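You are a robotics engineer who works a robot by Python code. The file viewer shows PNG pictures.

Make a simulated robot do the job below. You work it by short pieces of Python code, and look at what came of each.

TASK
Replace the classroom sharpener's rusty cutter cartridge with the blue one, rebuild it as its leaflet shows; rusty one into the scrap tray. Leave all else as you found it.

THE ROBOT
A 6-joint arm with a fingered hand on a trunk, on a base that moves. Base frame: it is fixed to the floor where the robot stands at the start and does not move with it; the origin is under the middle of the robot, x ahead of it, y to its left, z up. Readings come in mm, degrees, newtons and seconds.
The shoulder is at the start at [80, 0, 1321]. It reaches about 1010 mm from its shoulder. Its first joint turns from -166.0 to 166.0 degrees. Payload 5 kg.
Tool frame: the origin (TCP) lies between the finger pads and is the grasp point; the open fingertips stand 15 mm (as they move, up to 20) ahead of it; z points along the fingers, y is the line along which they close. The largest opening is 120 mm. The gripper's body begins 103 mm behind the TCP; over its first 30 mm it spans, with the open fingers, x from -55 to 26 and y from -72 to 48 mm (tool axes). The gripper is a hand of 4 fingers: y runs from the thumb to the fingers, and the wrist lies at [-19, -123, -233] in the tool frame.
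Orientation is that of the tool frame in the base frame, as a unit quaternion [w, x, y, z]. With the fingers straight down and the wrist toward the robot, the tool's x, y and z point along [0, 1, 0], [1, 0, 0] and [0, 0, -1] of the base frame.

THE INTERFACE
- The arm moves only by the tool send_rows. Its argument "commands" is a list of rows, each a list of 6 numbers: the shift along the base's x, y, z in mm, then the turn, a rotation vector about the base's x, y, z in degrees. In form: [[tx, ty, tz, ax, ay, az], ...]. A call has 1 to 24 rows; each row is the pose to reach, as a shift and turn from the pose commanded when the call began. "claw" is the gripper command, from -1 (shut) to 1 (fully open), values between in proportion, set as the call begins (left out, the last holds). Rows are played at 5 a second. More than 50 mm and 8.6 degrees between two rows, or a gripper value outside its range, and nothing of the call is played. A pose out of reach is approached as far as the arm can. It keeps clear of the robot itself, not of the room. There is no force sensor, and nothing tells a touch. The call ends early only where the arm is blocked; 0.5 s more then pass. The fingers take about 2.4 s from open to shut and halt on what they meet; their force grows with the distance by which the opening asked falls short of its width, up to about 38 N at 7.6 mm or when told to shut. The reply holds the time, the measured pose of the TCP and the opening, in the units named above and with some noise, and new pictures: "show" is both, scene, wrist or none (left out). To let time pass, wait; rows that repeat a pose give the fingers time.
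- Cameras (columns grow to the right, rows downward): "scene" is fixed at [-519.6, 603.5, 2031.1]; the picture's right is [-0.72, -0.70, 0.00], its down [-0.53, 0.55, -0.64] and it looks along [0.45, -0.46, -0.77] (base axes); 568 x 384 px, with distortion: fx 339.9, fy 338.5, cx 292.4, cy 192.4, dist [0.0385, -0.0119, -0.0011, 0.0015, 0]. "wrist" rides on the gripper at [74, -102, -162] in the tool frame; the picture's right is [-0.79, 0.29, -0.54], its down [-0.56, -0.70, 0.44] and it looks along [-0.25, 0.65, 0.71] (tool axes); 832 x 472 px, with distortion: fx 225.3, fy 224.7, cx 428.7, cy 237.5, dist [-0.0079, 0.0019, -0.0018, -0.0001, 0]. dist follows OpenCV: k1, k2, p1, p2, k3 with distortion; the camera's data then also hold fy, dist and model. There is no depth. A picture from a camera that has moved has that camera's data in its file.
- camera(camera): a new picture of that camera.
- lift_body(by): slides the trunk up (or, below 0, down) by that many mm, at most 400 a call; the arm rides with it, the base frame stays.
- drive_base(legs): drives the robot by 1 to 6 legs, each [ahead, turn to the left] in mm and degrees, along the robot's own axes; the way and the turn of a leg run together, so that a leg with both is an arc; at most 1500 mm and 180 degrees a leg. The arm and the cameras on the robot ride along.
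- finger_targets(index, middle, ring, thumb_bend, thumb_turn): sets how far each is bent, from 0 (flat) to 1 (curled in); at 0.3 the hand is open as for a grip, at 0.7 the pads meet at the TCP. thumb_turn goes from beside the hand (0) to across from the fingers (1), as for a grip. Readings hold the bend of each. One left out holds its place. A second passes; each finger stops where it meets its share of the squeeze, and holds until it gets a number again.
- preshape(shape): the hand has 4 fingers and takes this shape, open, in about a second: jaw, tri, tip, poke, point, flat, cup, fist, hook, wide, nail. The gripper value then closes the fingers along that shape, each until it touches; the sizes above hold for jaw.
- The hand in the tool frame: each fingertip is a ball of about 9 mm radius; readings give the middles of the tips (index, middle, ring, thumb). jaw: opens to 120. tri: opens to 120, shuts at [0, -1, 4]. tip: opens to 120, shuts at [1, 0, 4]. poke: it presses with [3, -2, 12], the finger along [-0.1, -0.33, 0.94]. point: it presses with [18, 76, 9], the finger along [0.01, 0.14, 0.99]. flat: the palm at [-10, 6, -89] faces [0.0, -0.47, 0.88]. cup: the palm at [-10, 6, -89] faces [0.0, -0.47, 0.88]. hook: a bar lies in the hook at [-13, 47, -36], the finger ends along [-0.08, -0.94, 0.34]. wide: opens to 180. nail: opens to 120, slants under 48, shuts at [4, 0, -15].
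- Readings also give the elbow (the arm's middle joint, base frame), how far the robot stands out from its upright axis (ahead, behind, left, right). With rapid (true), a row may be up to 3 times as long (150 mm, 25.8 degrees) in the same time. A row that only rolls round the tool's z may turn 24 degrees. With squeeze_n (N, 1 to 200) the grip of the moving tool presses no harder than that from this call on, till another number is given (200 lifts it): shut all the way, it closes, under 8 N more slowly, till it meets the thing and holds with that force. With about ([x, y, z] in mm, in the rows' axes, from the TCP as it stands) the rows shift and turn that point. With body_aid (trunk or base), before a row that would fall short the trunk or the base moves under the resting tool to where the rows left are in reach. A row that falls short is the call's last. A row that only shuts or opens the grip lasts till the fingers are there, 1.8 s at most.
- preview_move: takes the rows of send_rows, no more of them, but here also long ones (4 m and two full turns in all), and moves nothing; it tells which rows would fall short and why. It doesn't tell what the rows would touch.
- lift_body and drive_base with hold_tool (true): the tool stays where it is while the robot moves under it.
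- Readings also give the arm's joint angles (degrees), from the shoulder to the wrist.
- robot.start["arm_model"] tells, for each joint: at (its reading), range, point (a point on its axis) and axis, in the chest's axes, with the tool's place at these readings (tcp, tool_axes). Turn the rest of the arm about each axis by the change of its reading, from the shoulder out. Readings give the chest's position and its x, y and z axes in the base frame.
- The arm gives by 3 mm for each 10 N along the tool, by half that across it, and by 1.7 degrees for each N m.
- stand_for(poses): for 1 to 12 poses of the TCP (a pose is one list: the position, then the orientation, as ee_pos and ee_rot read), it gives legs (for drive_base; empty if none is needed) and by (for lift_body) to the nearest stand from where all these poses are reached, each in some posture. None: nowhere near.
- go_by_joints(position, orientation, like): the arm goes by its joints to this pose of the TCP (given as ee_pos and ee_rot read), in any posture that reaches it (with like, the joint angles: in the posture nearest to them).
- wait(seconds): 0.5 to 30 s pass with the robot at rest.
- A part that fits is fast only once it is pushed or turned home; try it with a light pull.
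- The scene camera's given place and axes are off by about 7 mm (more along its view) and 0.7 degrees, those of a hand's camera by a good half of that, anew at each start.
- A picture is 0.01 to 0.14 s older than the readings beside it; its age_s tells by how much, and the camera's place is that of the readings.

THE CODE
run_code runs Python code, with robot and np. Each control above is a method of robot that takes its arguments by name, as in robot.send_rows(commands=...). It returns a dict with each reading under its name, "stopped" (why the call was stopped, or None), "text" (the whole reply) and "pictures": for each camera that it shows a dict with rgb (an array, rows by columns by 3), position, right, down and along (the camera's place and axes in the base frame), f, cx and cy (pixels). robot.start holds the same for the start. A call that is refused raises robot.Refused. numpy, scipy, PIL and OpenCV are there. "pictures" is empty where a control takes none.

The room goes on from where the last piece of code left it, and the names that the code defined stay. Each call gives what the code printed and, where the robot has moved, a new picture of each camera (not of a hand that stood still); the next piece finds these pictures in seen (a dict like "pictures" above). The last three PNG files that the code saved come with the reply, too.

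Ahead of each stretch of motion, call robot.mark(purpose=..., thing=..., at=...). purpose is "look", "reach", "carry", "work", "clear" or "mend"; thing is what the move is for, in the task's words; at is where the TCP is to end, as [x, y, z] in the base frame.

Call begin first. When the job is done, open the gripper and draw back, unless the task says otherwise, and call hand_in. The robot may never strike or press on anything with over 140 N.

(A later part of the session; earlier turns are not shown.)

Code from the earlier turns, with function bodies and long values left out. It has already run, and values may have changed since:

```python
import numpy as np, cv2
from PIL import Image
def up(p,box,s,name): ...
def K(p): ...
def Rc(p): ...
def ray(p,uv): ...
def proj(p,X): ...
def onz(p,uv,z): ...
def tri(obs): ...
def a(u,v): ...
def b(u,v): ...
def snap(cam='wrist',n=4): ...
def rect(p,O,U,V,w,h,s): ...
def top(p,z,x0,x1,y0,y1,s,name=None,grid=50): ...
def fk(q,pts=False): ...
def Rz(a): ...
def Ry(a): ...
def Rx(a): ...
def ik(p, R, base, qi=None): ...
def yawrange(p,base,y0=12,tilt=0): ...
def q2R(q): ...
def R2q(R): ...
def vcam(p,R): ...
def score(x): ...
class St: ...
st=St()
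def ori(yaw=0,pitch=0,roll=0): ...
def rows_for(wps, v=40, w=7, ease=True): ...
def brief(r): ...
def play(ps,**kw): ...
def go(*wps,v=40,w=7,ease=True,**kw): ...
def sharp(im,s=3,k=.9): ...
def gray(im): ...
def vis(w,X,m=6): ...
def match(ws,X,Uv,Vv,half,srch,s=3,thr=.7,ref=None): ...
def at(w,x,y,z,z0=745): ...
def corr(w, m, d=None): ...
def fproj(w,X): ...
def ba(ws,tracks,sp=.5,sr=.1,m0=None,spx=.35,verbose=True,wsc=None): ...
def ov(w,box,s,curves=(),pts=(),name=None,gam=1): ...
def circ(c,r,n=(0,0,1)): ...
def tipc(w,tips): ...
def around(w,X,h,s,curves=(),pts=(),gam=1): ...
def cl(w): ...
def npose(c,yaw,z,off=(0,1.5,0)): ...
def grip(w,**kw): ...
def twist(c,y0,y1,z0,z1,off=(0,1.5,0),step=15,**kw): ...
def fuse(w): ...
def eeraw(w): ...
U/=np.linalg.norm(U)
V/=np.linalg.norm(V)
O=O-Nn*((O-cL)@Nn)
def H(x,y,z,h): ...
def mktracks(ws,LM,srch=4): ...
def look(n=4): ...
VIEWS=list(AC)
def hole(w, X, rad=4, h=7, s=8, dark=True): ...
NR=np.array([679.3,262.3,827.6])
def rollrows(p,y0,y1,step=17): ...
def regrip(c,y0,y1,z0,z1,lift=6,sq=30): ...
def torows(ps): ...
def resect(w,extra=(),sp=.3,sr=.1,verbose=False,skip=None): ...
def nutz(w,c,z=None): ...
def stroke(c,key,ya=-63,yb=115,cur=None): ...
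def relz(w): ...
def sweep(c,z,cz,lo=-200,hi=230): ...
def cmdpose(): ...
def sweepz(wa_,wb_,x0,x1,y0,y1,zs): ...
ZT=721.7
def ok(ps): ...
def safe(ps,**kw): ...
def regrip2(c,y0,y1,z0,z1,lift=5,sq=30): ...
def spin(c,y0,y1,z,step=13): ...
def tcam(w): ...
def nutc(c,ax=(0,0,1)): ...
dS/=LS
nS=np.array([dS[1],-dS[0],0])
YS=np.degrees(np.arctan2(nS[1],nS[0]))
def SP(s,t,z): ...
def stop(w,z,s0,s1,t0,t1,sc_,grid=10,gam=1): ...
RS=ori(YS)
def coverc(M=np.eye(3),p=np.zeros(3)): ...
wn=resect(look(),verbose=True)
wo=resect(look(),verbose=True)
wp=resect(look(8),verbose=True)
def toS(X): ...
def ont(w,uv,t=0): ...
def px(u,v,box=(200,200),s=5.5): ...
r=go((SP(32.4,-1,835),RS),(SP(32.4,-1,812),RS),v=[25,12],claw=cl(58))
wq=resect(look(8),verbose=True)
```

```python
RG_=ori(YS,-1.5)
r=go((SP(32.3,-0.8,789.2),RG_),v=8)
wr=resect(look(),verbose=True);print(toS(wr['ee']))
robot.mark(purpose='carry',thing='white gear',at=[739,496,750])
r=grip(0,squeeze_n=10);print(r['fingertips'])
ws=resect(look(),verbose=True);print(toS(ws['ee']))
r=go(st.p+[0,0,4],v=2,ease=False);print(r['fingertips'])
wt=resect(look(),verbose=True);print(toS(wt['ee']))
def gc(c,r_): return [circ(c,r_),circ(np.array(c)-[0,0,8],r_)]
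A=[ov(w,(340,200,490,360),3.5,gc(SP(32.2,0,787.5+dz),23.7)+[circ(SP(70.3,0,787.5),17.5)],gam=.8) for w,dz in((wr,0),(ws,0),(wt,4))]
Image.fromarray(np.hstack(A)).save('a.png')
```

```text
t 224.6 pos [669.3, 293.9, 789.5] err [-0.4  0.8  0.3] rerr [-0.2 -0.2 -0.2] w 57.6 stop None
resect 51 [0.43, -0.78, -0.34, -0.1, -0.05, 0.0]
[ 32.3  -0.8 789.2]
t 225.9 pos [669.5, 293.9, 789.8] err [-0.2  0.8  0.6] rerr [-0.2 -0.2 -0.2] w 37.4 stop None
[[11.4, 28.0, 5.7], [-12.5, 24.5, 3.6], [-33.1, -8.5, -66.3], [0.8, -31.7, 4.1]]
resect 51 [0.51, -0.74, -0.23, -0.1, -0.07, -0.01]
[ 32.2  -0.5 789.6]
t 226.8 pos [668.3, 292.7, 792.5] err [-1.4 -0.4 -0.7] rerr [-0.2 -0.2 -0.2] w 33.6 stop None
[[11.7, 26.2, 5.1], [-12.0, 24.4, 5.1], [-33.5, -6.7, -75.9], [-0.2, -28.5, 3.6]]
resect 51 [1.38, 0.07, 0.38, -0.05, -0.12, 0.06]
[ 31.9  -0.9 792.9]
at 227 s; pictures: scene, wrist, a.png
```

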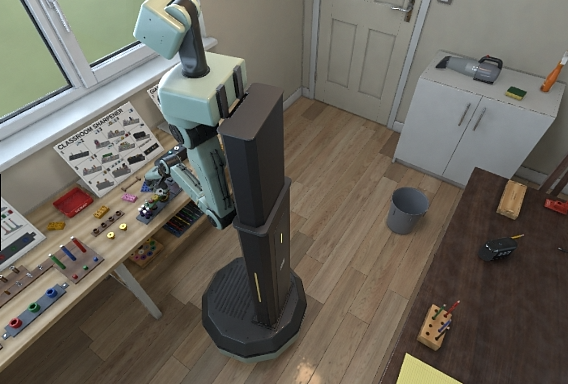

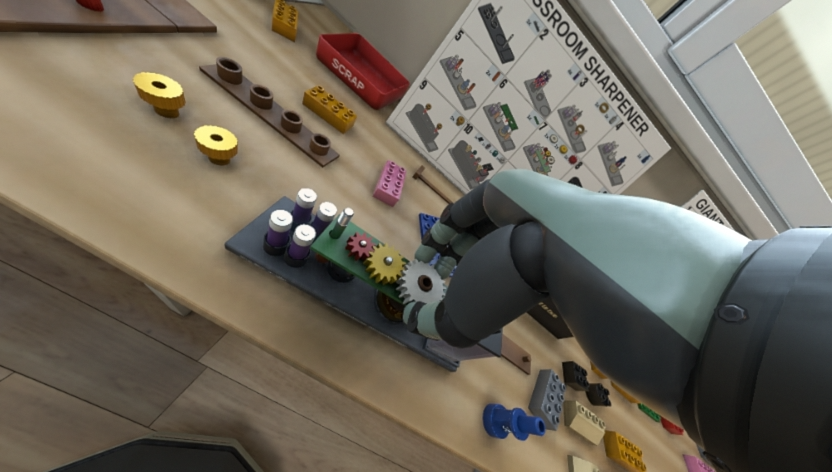

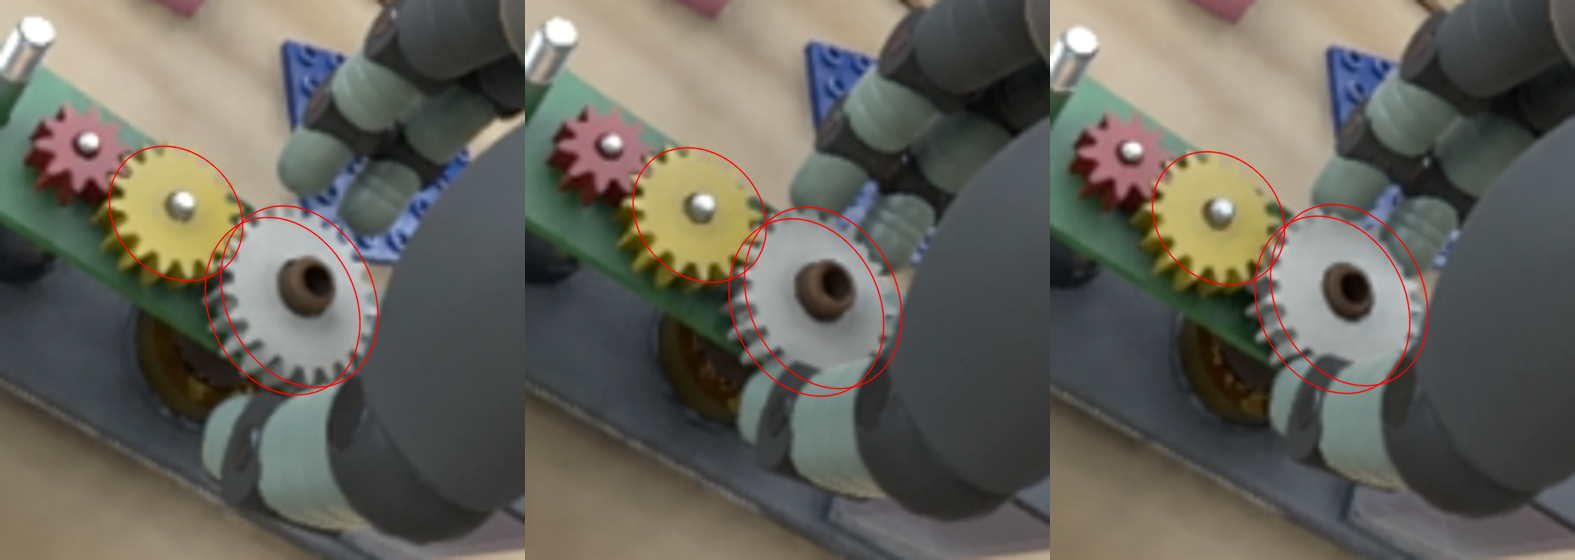

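```python
r=go(st.p+[0,0,14],st.p+[0,0,48],v=[5,16])
wu=resect(look(8),verbose=True);print(r['fingertips'])
CUP=[np.mean([hole(w,c,rad=7.5,h=10.5) for w in(VIEWS[1],VIEWS[4],VIEWS[5],wp)],0) for c in([739.7,495.8,740.3],[731.3,535,740.3],[723.3,575.4,740.3])];print(CUP)
A=[ov(tcam(wu),(370,230,480,340),7,[circ([-.2,.6,1.8],23.7),circ([-.2,.6,1.8],7.3)],gam=.9),top(wp,740.3,700,810,480,590,7,grid=10)]
Image.fromarray(np.hstack(A)).save('a.png')
Image.fromarray(np.vstack([stop(w,787.5,-20,175,-35,35,7,gam=.8) for w in(wq,wu)])).save('b.png')
```

```text
t 228.4 pos [670.2, 293.4, 841.0] err [ 0.5  0.3 -0.2] rerr [-0.2 -0.3 -0.2] w 32.3 stop None
resect 47 [-0.01, -0.4, -0.04, -0.08, -0.04, 0.01]
[[11.7, 26.2, 5.1], [-12.0, 24.4, 5.1], [-34.9, -5.6, -77.1], [0.8, -29.4, 4.1]]
[array([743.9, 493.5, 740.3]), array([735.5, 532.7, 740.3]), array([727.6, 571.7, 740.3])]
at 228 s; pictures: scene, wrist, a.png, b.png
```

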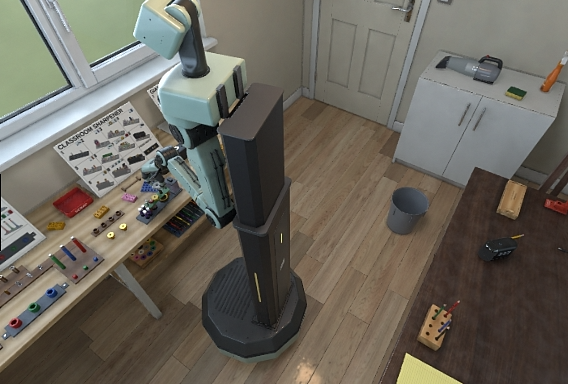

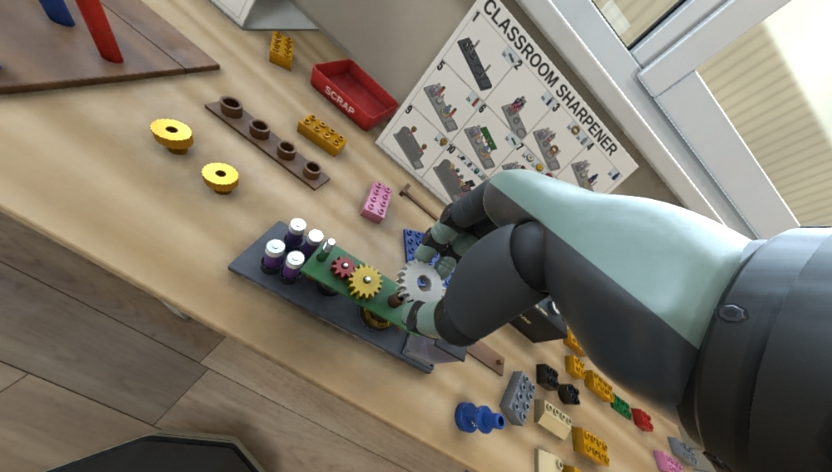

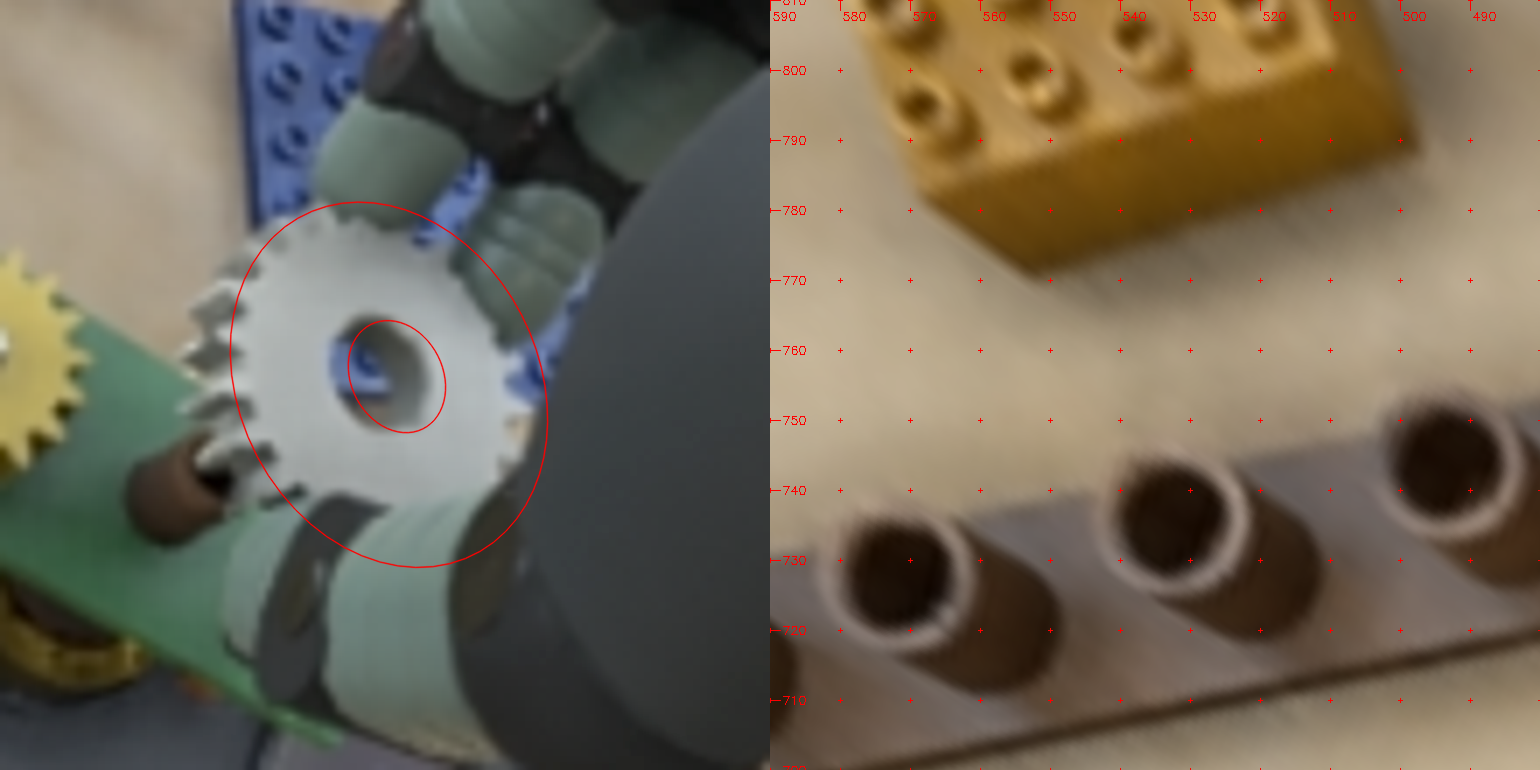

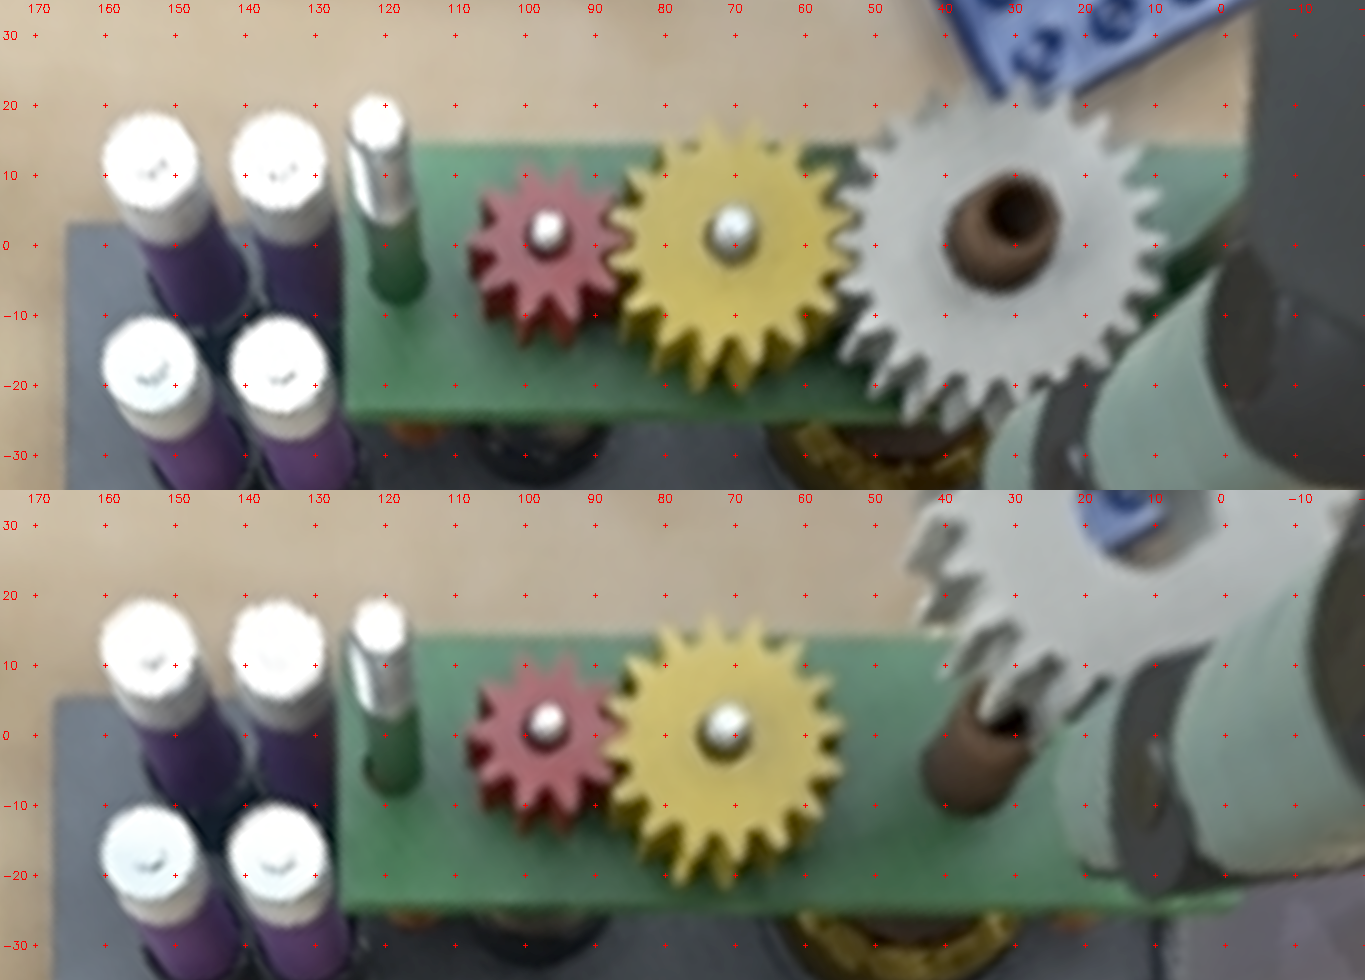

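```python
gw=onz(tcam(wu),(370+380/7-.43,230+372/7-.43),1.8);print(gw)
p=CUP[0]-RG_@gw+[0,0,8]
r=safe(rows_for([(np.array([735,450,838.]),RG_),(p+[0,0,40],RG_),(p+[0,0,4],RG_)],v=[35,25,13]))
wv=resect(look(),verbose=True);e=wv['ee']+wv['R']@gw-CUP[0];print(e)
ov(wv,(340,200,490,360),6,gc(CUP[0]+[0,0,12],23.7)+[circ(CUP[0],11),circ(CUP[1],11)],gam=.8,name='a.png');
```

```text
[ 2.2 -0.4  1.8]
t 231.3 pos [744.2, 490.8, 753.6] err [-0.6 -0.7 -0.5] rerr [-0.2 -0.2 -0.2] w 12.3 stop None
resect 25 [0.3, 0.28, 0.48, -0.11, -0.11, -0.02]
[-0.3 -0.4 12. ]
at 231 s; pictures: scene, wrist, a.png
```

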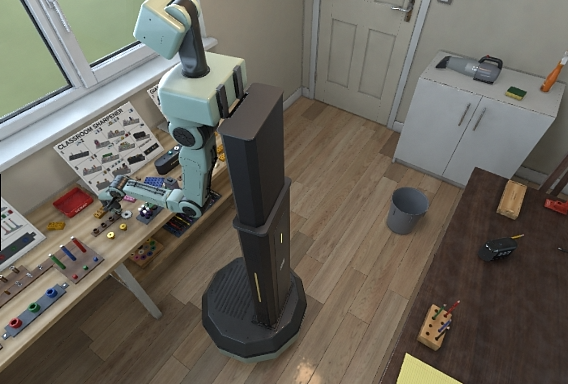

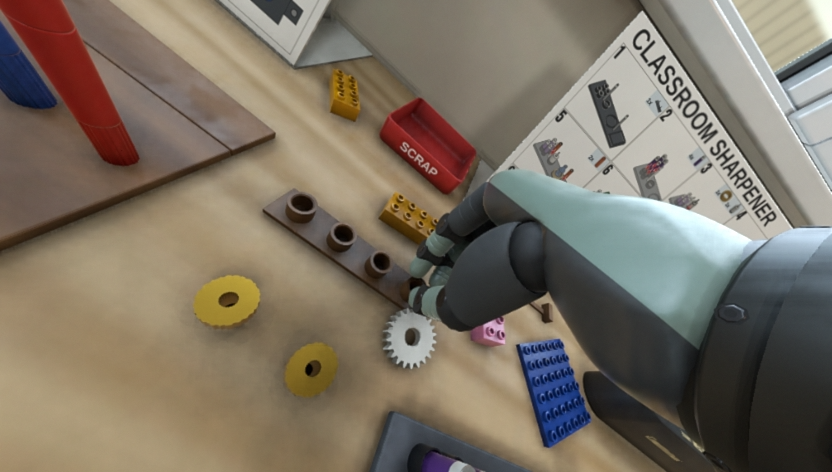

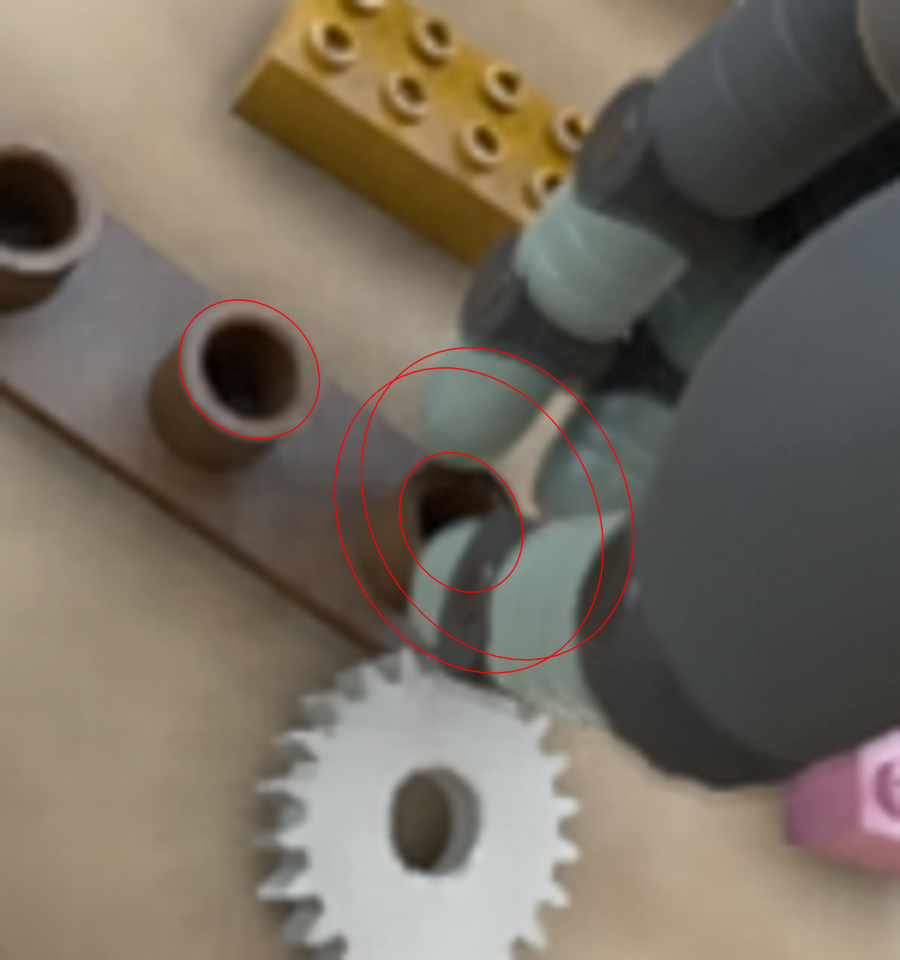

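```python
print(st.r['fingertips'],st.r['bend'])
A=[ov(tcam(w),(380,230,470,330),5.5,[circ([-.2,.6,1.8],23.7),circ([-.2,.6,1.8],7.3)]+tipc(tcam(w),[w['tips'][i] for i in(0,1,3)]),gam=1.2) for w in(ws,wt,wu)]
Image.fromarray(np.hstack(A)).save('a.png')
top(wv,729.7,640,800,390,550,6,grid=10,name='b.png');
up(snap('scene',4),(85,170,185,260),10,'c.png')
```

```text
[[10.1, 14.0, 5.1], [-10.9, 12.9, 3.5], [-32.8, -7.8, -66.0], [0.9, -17.2, 3.5]] [0.66, 0.67, 0.95, 0.65, 1.0]
at 231 s; pictures: a.png, b.png, c.png
```

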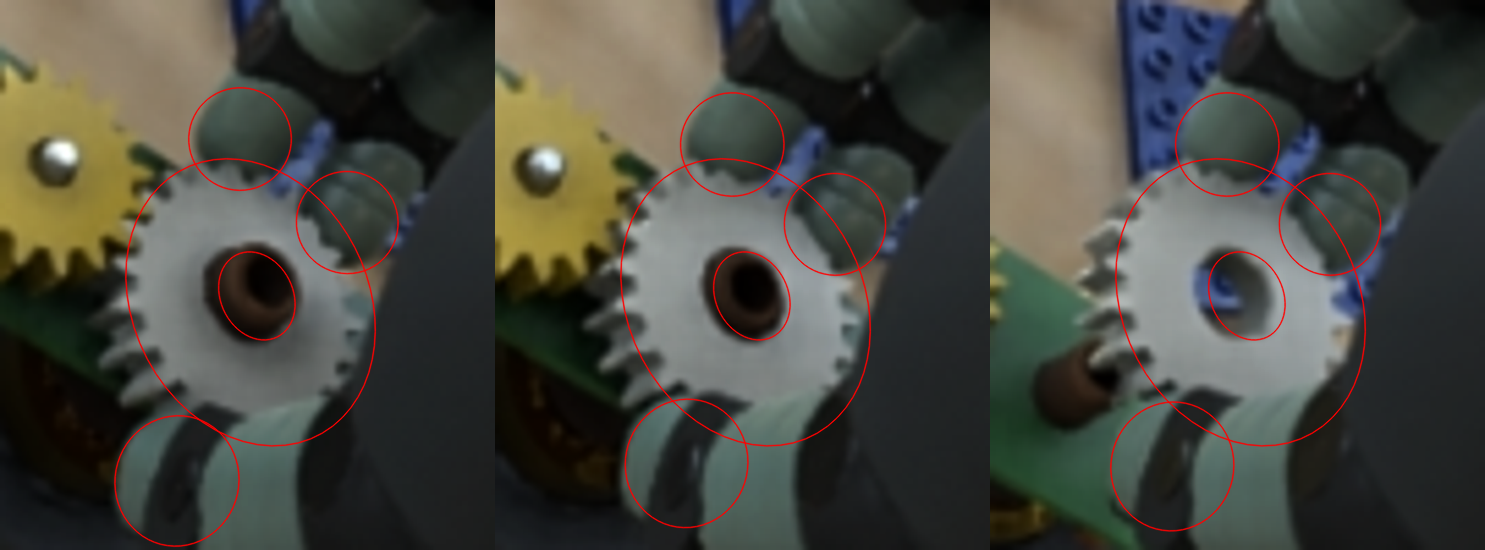

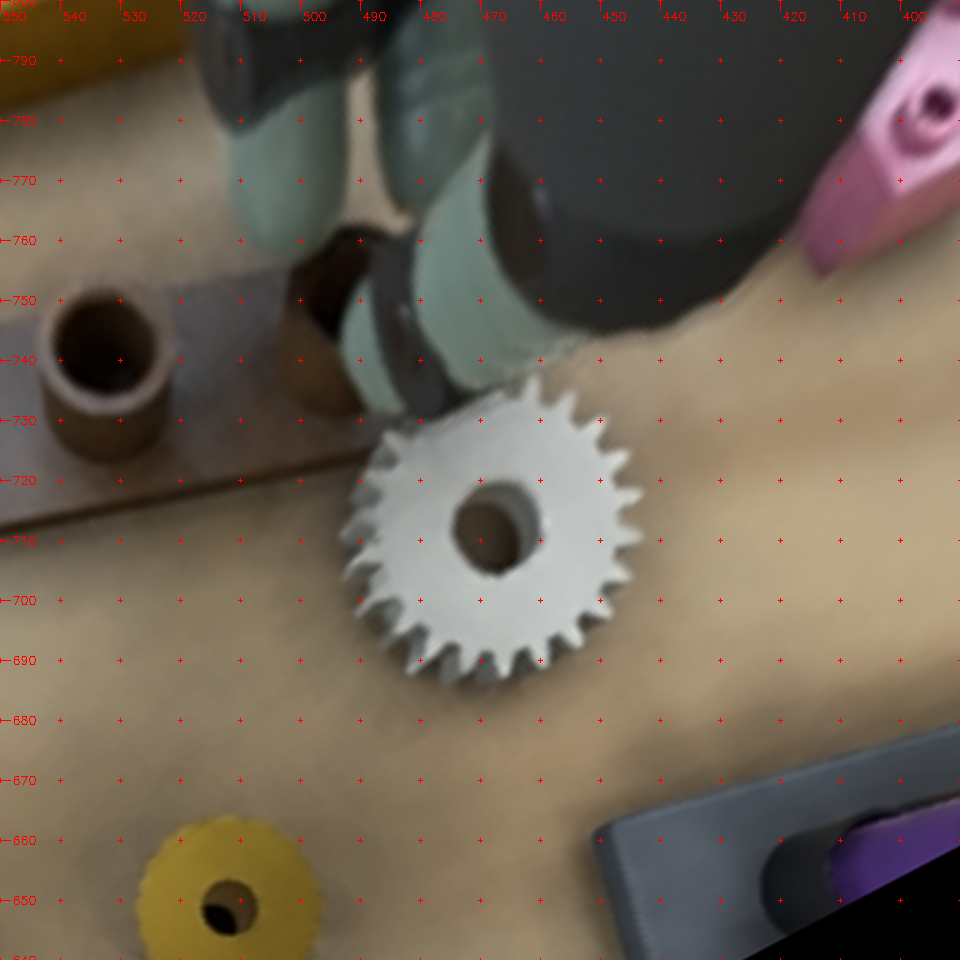

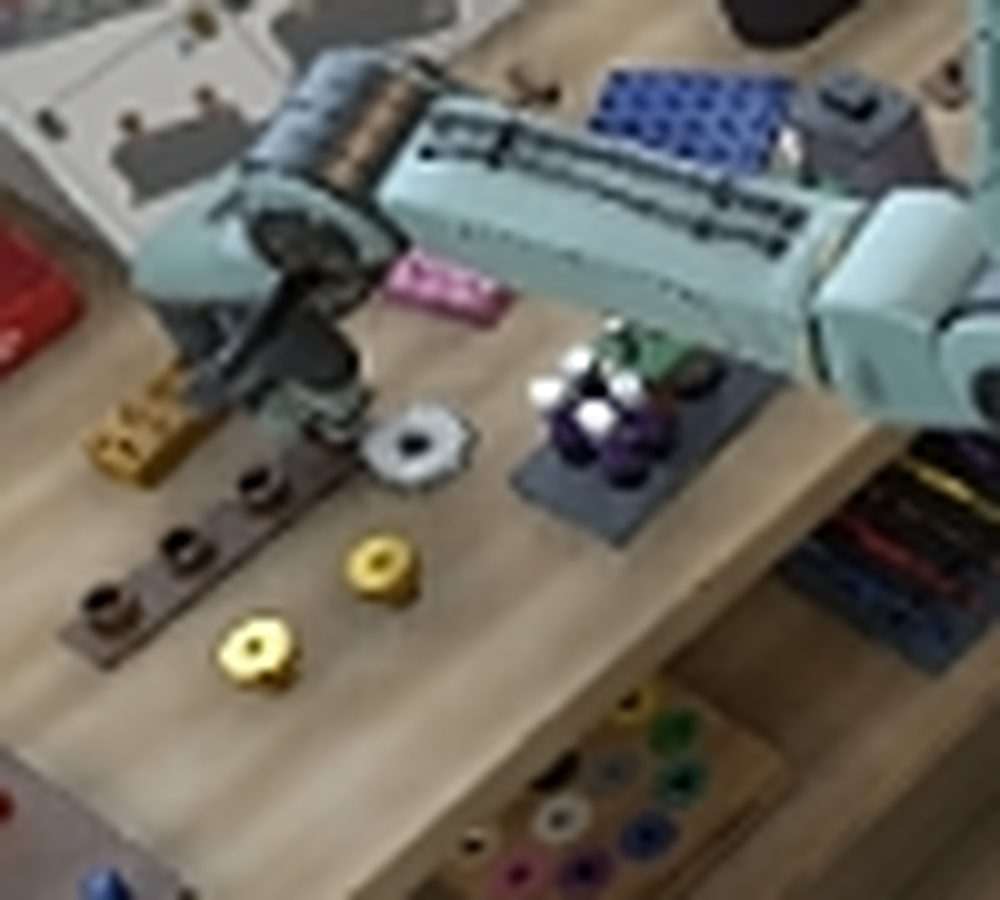

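```python
robot.mark(purpose='mend',thing='white gear',at=[712,468,725])
r=go((st.p+[0,0,15],None),(np.array([722,474,790.]),ori(-20)),v=[10,20],claw=cl(30))
r=robot.preshape(shape='nail');st.r=r;print(r['fingertips'],r['gripper_width'],r['bend'])
r=go((np.array([712,468,762.]),ori(-50)),claw=cl(48),v=20)
r=play([(st.p,st.R)]);print(r['fingertips'],r['gripper_width'],r['bend'])
wx=resect(look(8),verbose=True);t=r['fingertips']
ov(wx,(350,170,520,360),6,tipc(wx,[t[0],t[3]]),name='a.png',gam=.8);
```

```text
t 233.4 pos [720.7, 473.6, 791.0] err [-1.3 -0.4  1. ] rerr [-0.  -0.2  0. ] w 29.5 stop None
[[1.1, 65.3, 4.3], [-12.4, -4.0, -50.9], [-32.8, -7.8, -66.0], [-0.6, -67.7, 3.0]] 110.9 [0.31, 0.91, 0.95, 0.34, 0.98]
t 236.1 pos [712.6, 468.6, 762.7] err [0.6 0.6 0.7] rerr [-0.2 -0.1 -0. ] w 48.5 stop None
t 236.4 pos [712.4, 468.5, 762.8] err [0.4 0.5 0.8] rerr [-0.1 -0.   0.1] w 48.6 stop None
[[1.8, 33.2, -15.2], [-11.7, -4.1, -54.6], [-32.8, -7.8, -66.0], [2.7, -33.9, -16.1]] 48.6 [0.63, 0.93, 0.95, 0.43, 1.0]
resect 28 [0.21, -0.85, 0.02, -0.08, -0.01, -0.12]
at 236 s; pictures: scene, wrist, a.png
```

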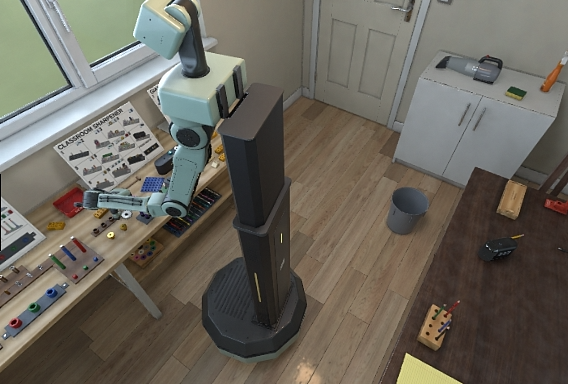

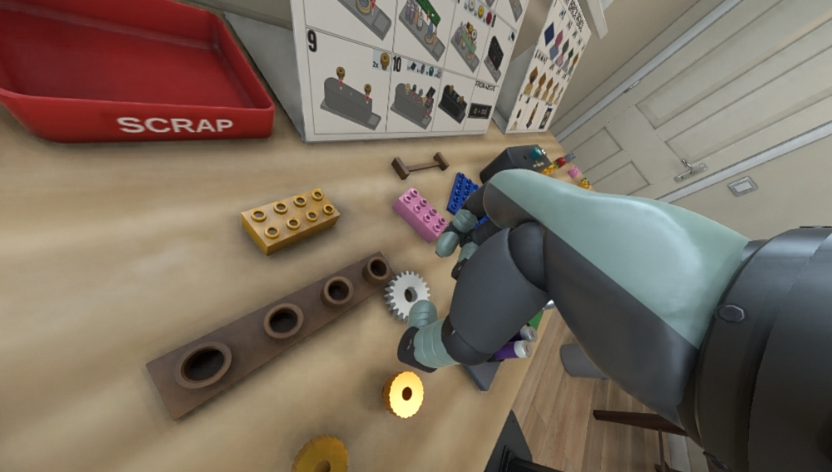

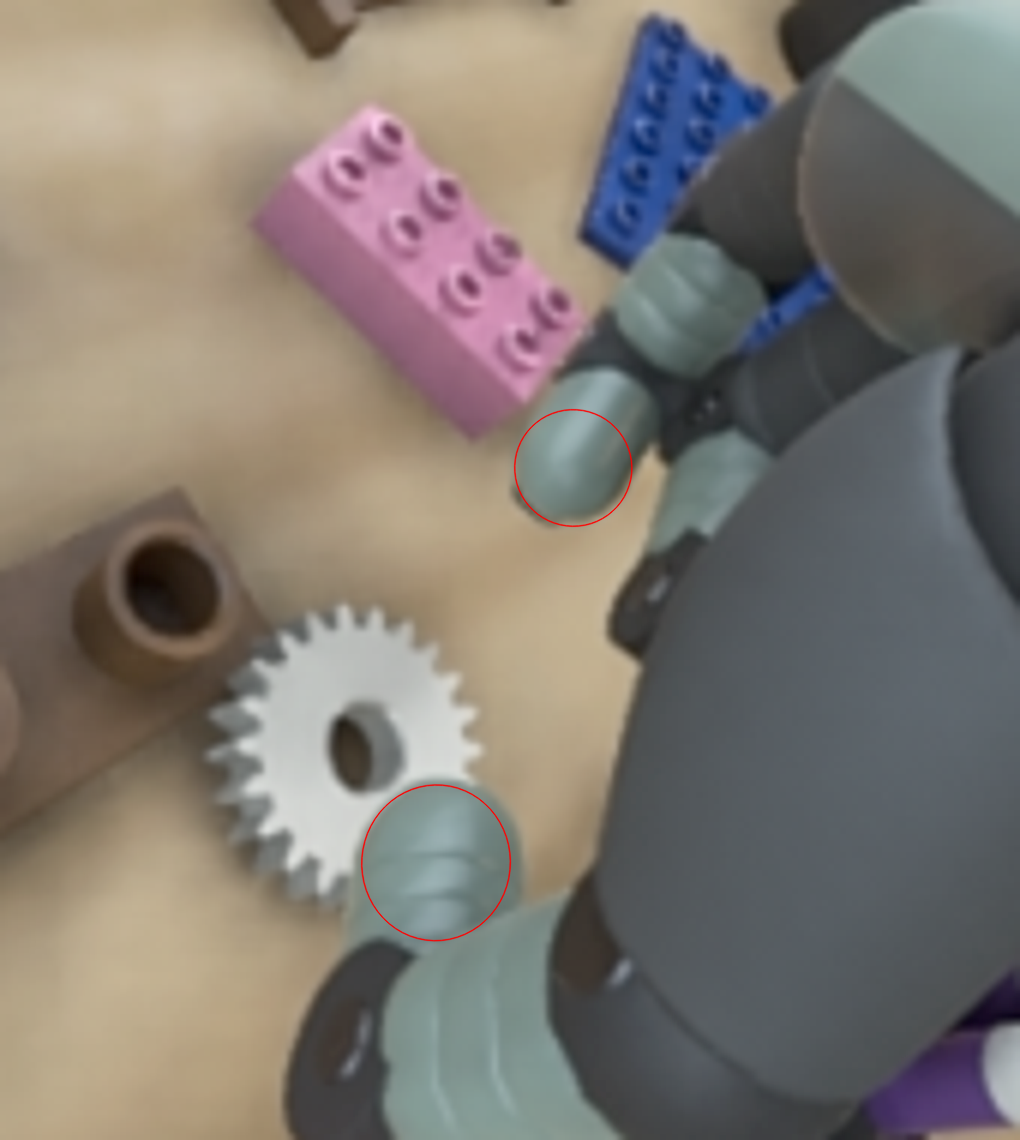

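```python
A=[np.hstack([top(w,z,680,745,435,500,7.5,grid=10) for z in(729.5,731.5,733.5)]) for w in(wv,wx)]
Image.fromarray(np.vstack(A)).save('a.png')
print(wv['position'],wx['position'])
```

```text
[623.3 531.8 910.2] [701.8 591.2 922. ]
at 236 s; pictures: a.png
```

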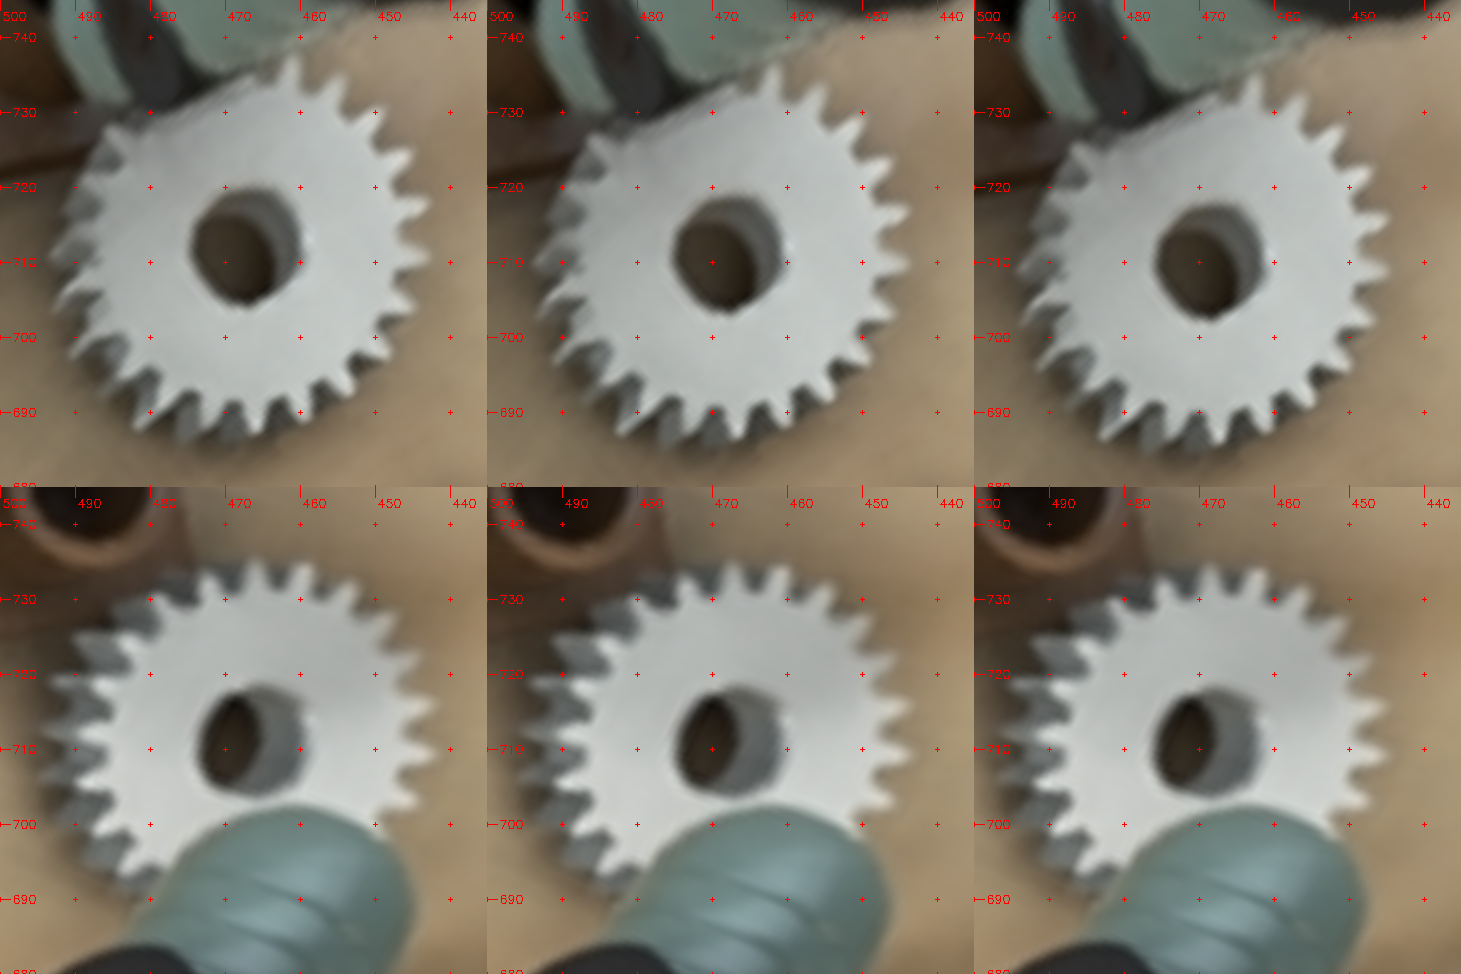

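```python
def tv(w,i,h=20,s=12,gam=.7):
    c=tcam(w);return around(c,w['tips'][i],h,s,[circ(w['tips'][i],9,np.array(w['tips'][i])-c['position'])],gam=gam)
VIEWS[0]['tips']=robot.start['fingertips'];VIEWS[2]['tips']=robot.start['fingertips']
wx2=look(16)
A=[np.hstack([tv(wx2,0),tv(VIEWS[2],0),tv(wq,0)]),np.hstack([tv(wx2,3),tv(VIEWS[2],3),tv(wq,3)])]
Image.fromarray(np.vstack(A)).save('a.png')
up(snap('scene',12),(75,180,135,240),16,'b.png')
```

```text
at 236 s; pictures: a.png, b.png
```

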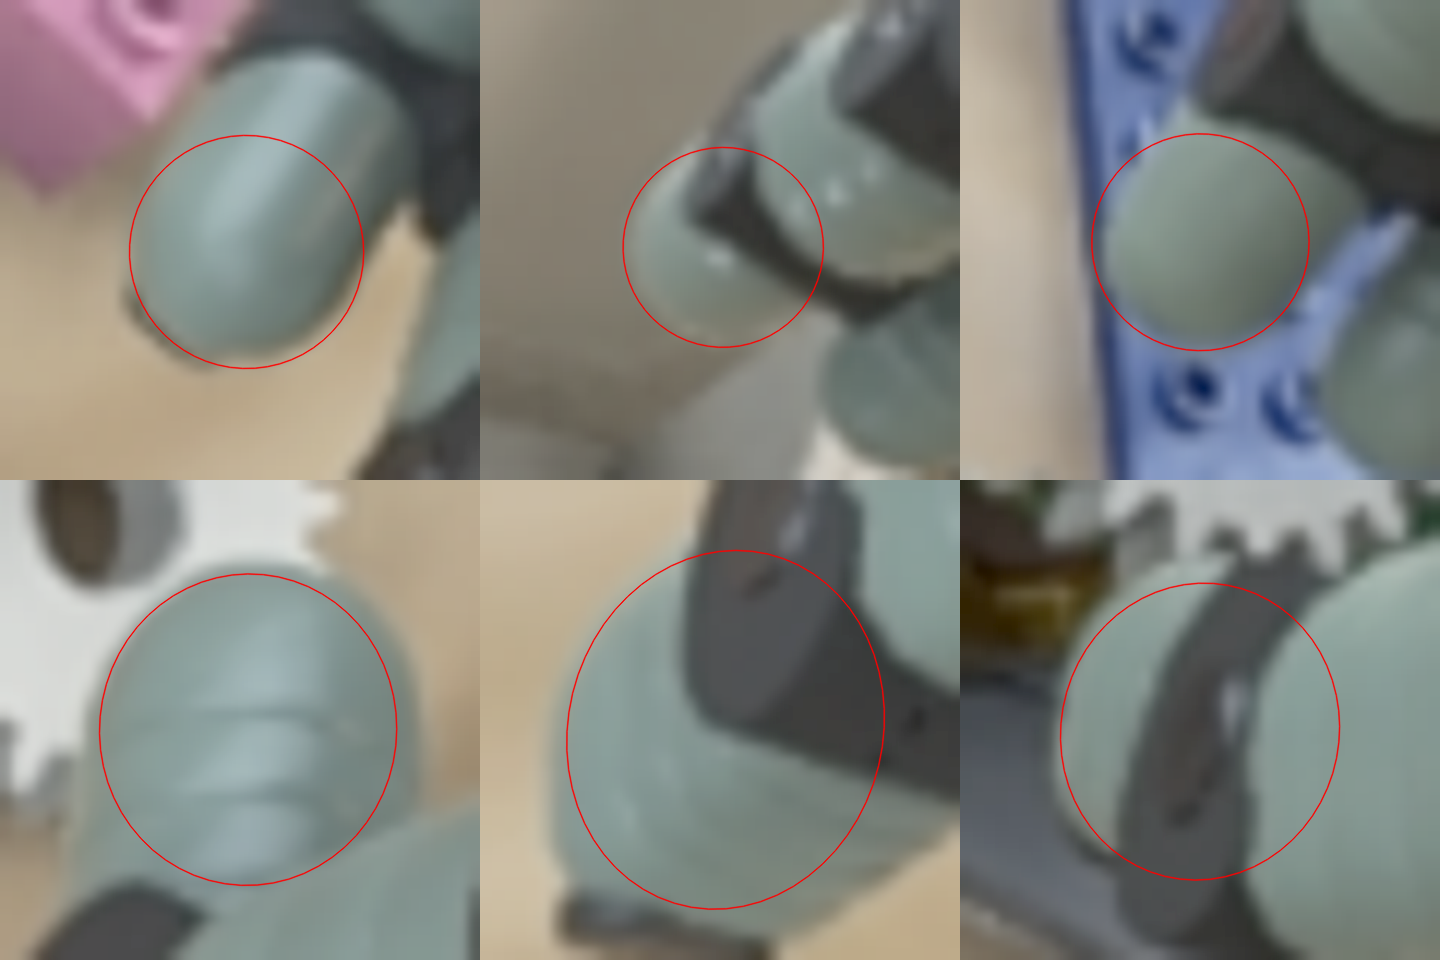

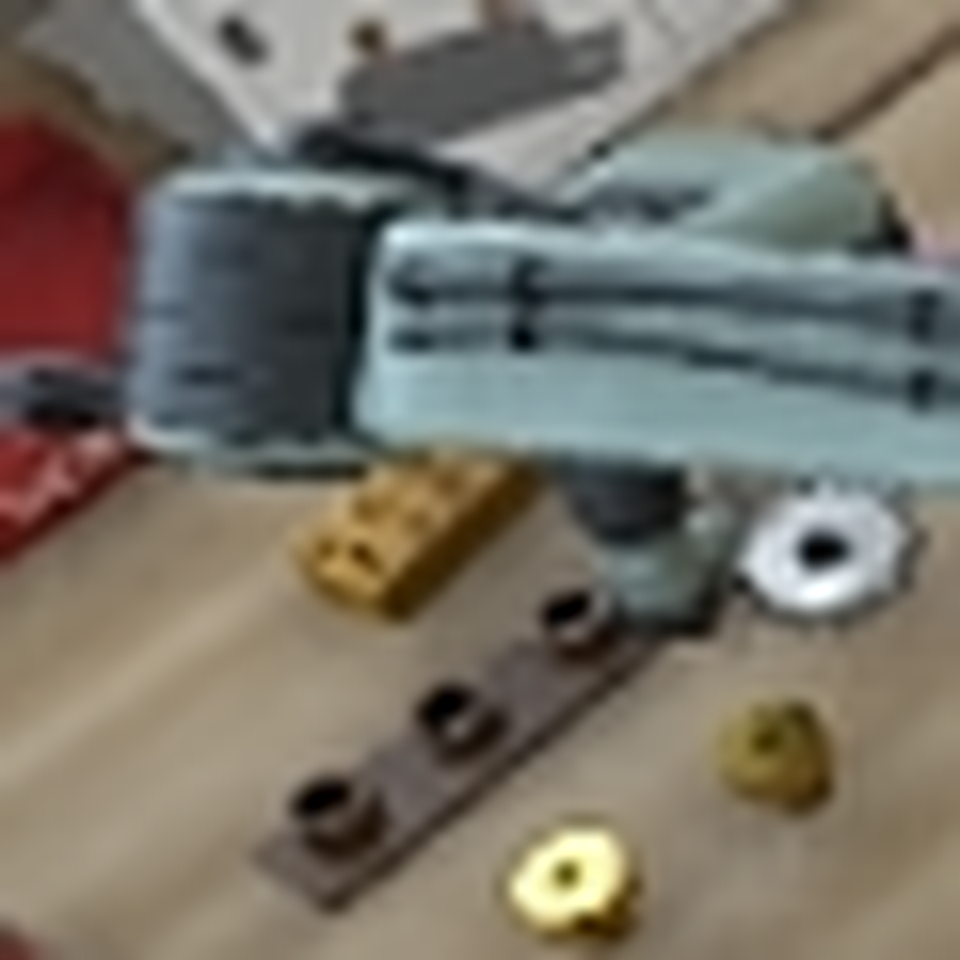

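```python
GW=np.array([711,467.3,731.5]);RN=ori(-67)
p=GW-RN@np.array([2.2,-.6,0]);p[2]=727
r=safe(rows_for([(p+[0,0,22],RN),(p,RN)],v=[20,10]),claw=cl(51))
wy=resect(look(8),verbose=True);t=r['fingertips'];print(t,wy['R'].T@(GW-wy['ee']))
ov(wy,(340,190,520,390),6,tipc(wy,[t[0],t[3]])+[circ(GW,23.7),circ(GW,7.3)],name='a.png',gam=.9);
```

```text
t 238.1 pos [708.6, 465.5, 726.3] err [-0.6 -0.4 -0.7] rerr [0.2 0.  0.1] w 51.0 stop None
resect 11 [0.58, 0.1, 0.5, 0.04, 0.02, 0.04]
[[1.4, 34.7, -12.4], [-11.7, -4.1, -54.6], [-32.8, -7.8, -66.0], [2.2, -36.1, -14.5]] [ 2.3 -0.9 -4.7]
at 238 s; pictures: scene, wrist, a.png
```

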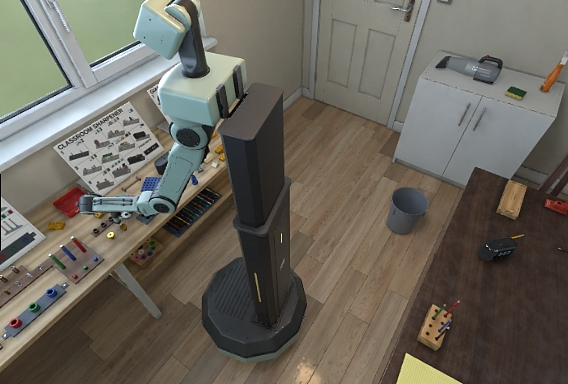

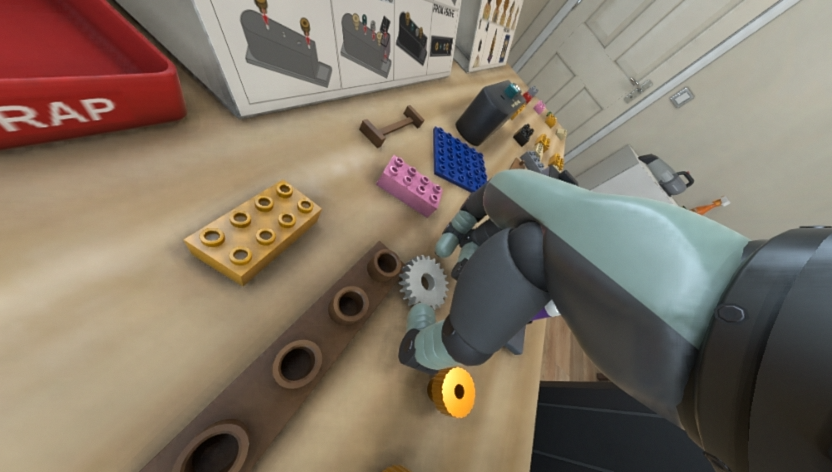

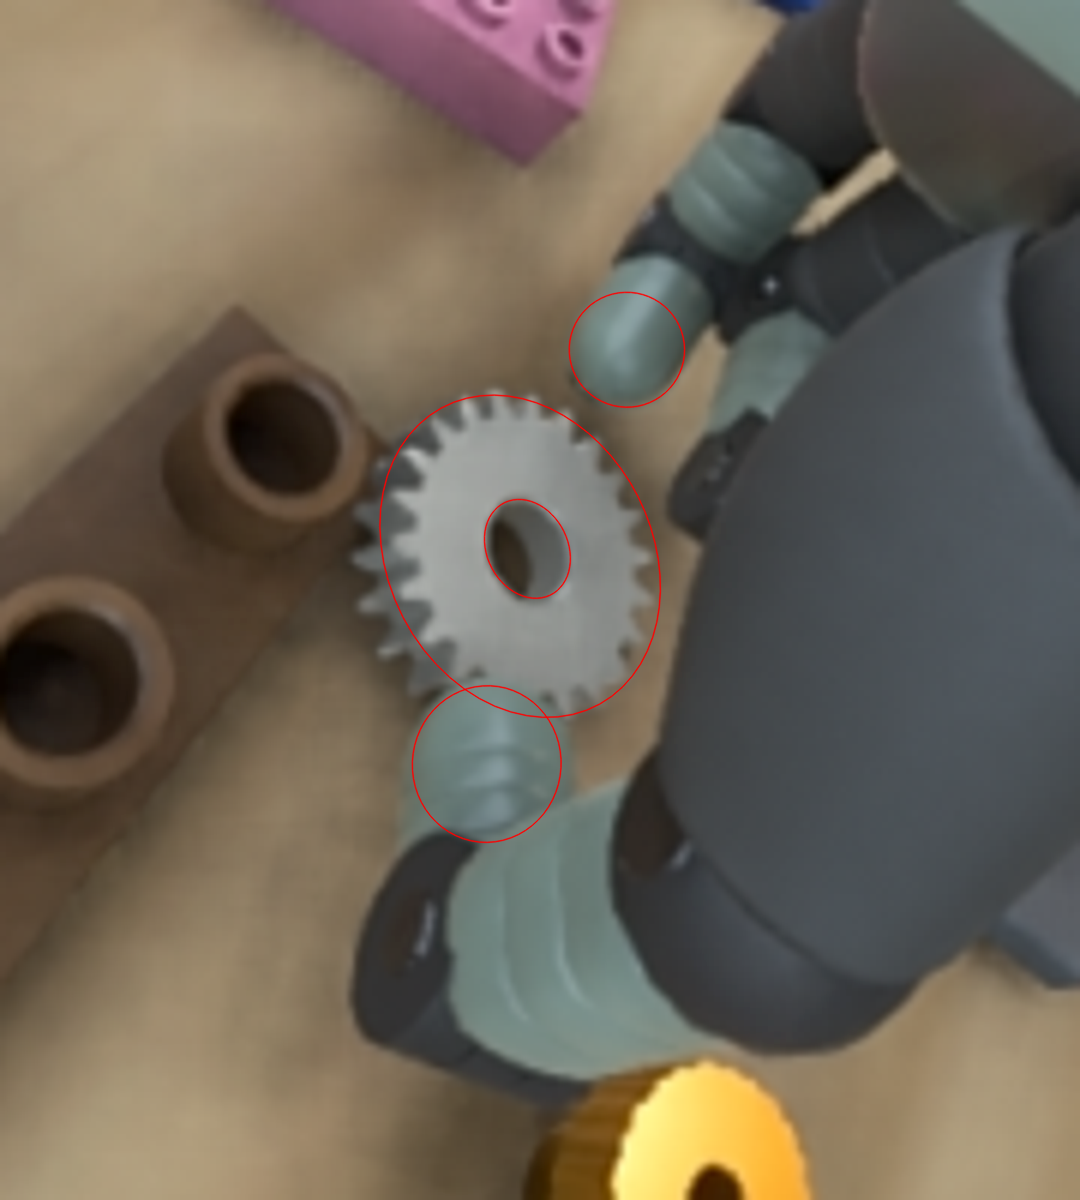

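```python
r=go(np.r_[st.p[:2],715.5],v=4,ease=False)
wz=resect(look(8),verbose=True);t=r['fingertips'];print(t,wz['ee'],[(wz['ee']+wz['R']@np.array(t[i]))[2]-ZT for i in(0,3)])
ov(wz,(340,190,520,390),6,tipc(wz,[t[0],t[3]])+[circ(GW,23.7),circ(GW,7.3)],name='a.png',gam=.9);
```

```text
t 239.1 pos [708.8, 465.7, 716.8] err [-0.4 -0.2  1.3] rerr [-0.1 -0.2 -0. ] w 50.9 stop None
resect 8 [0.92, -0.25, 0.49, 0.1, 0.03, 0.04]
[[1.8, 34.2, -13.0], [-11.7, -4.1, -54.6], [-32.8, -7.8, -66.0], [2.2, -36.1, -14.5]] [709.7 465.4 717.3] [np.float64(8.629440015399155), np.float64(10.06679872006157)]
at 239 s; pictures: scene, wrist, a.png
```

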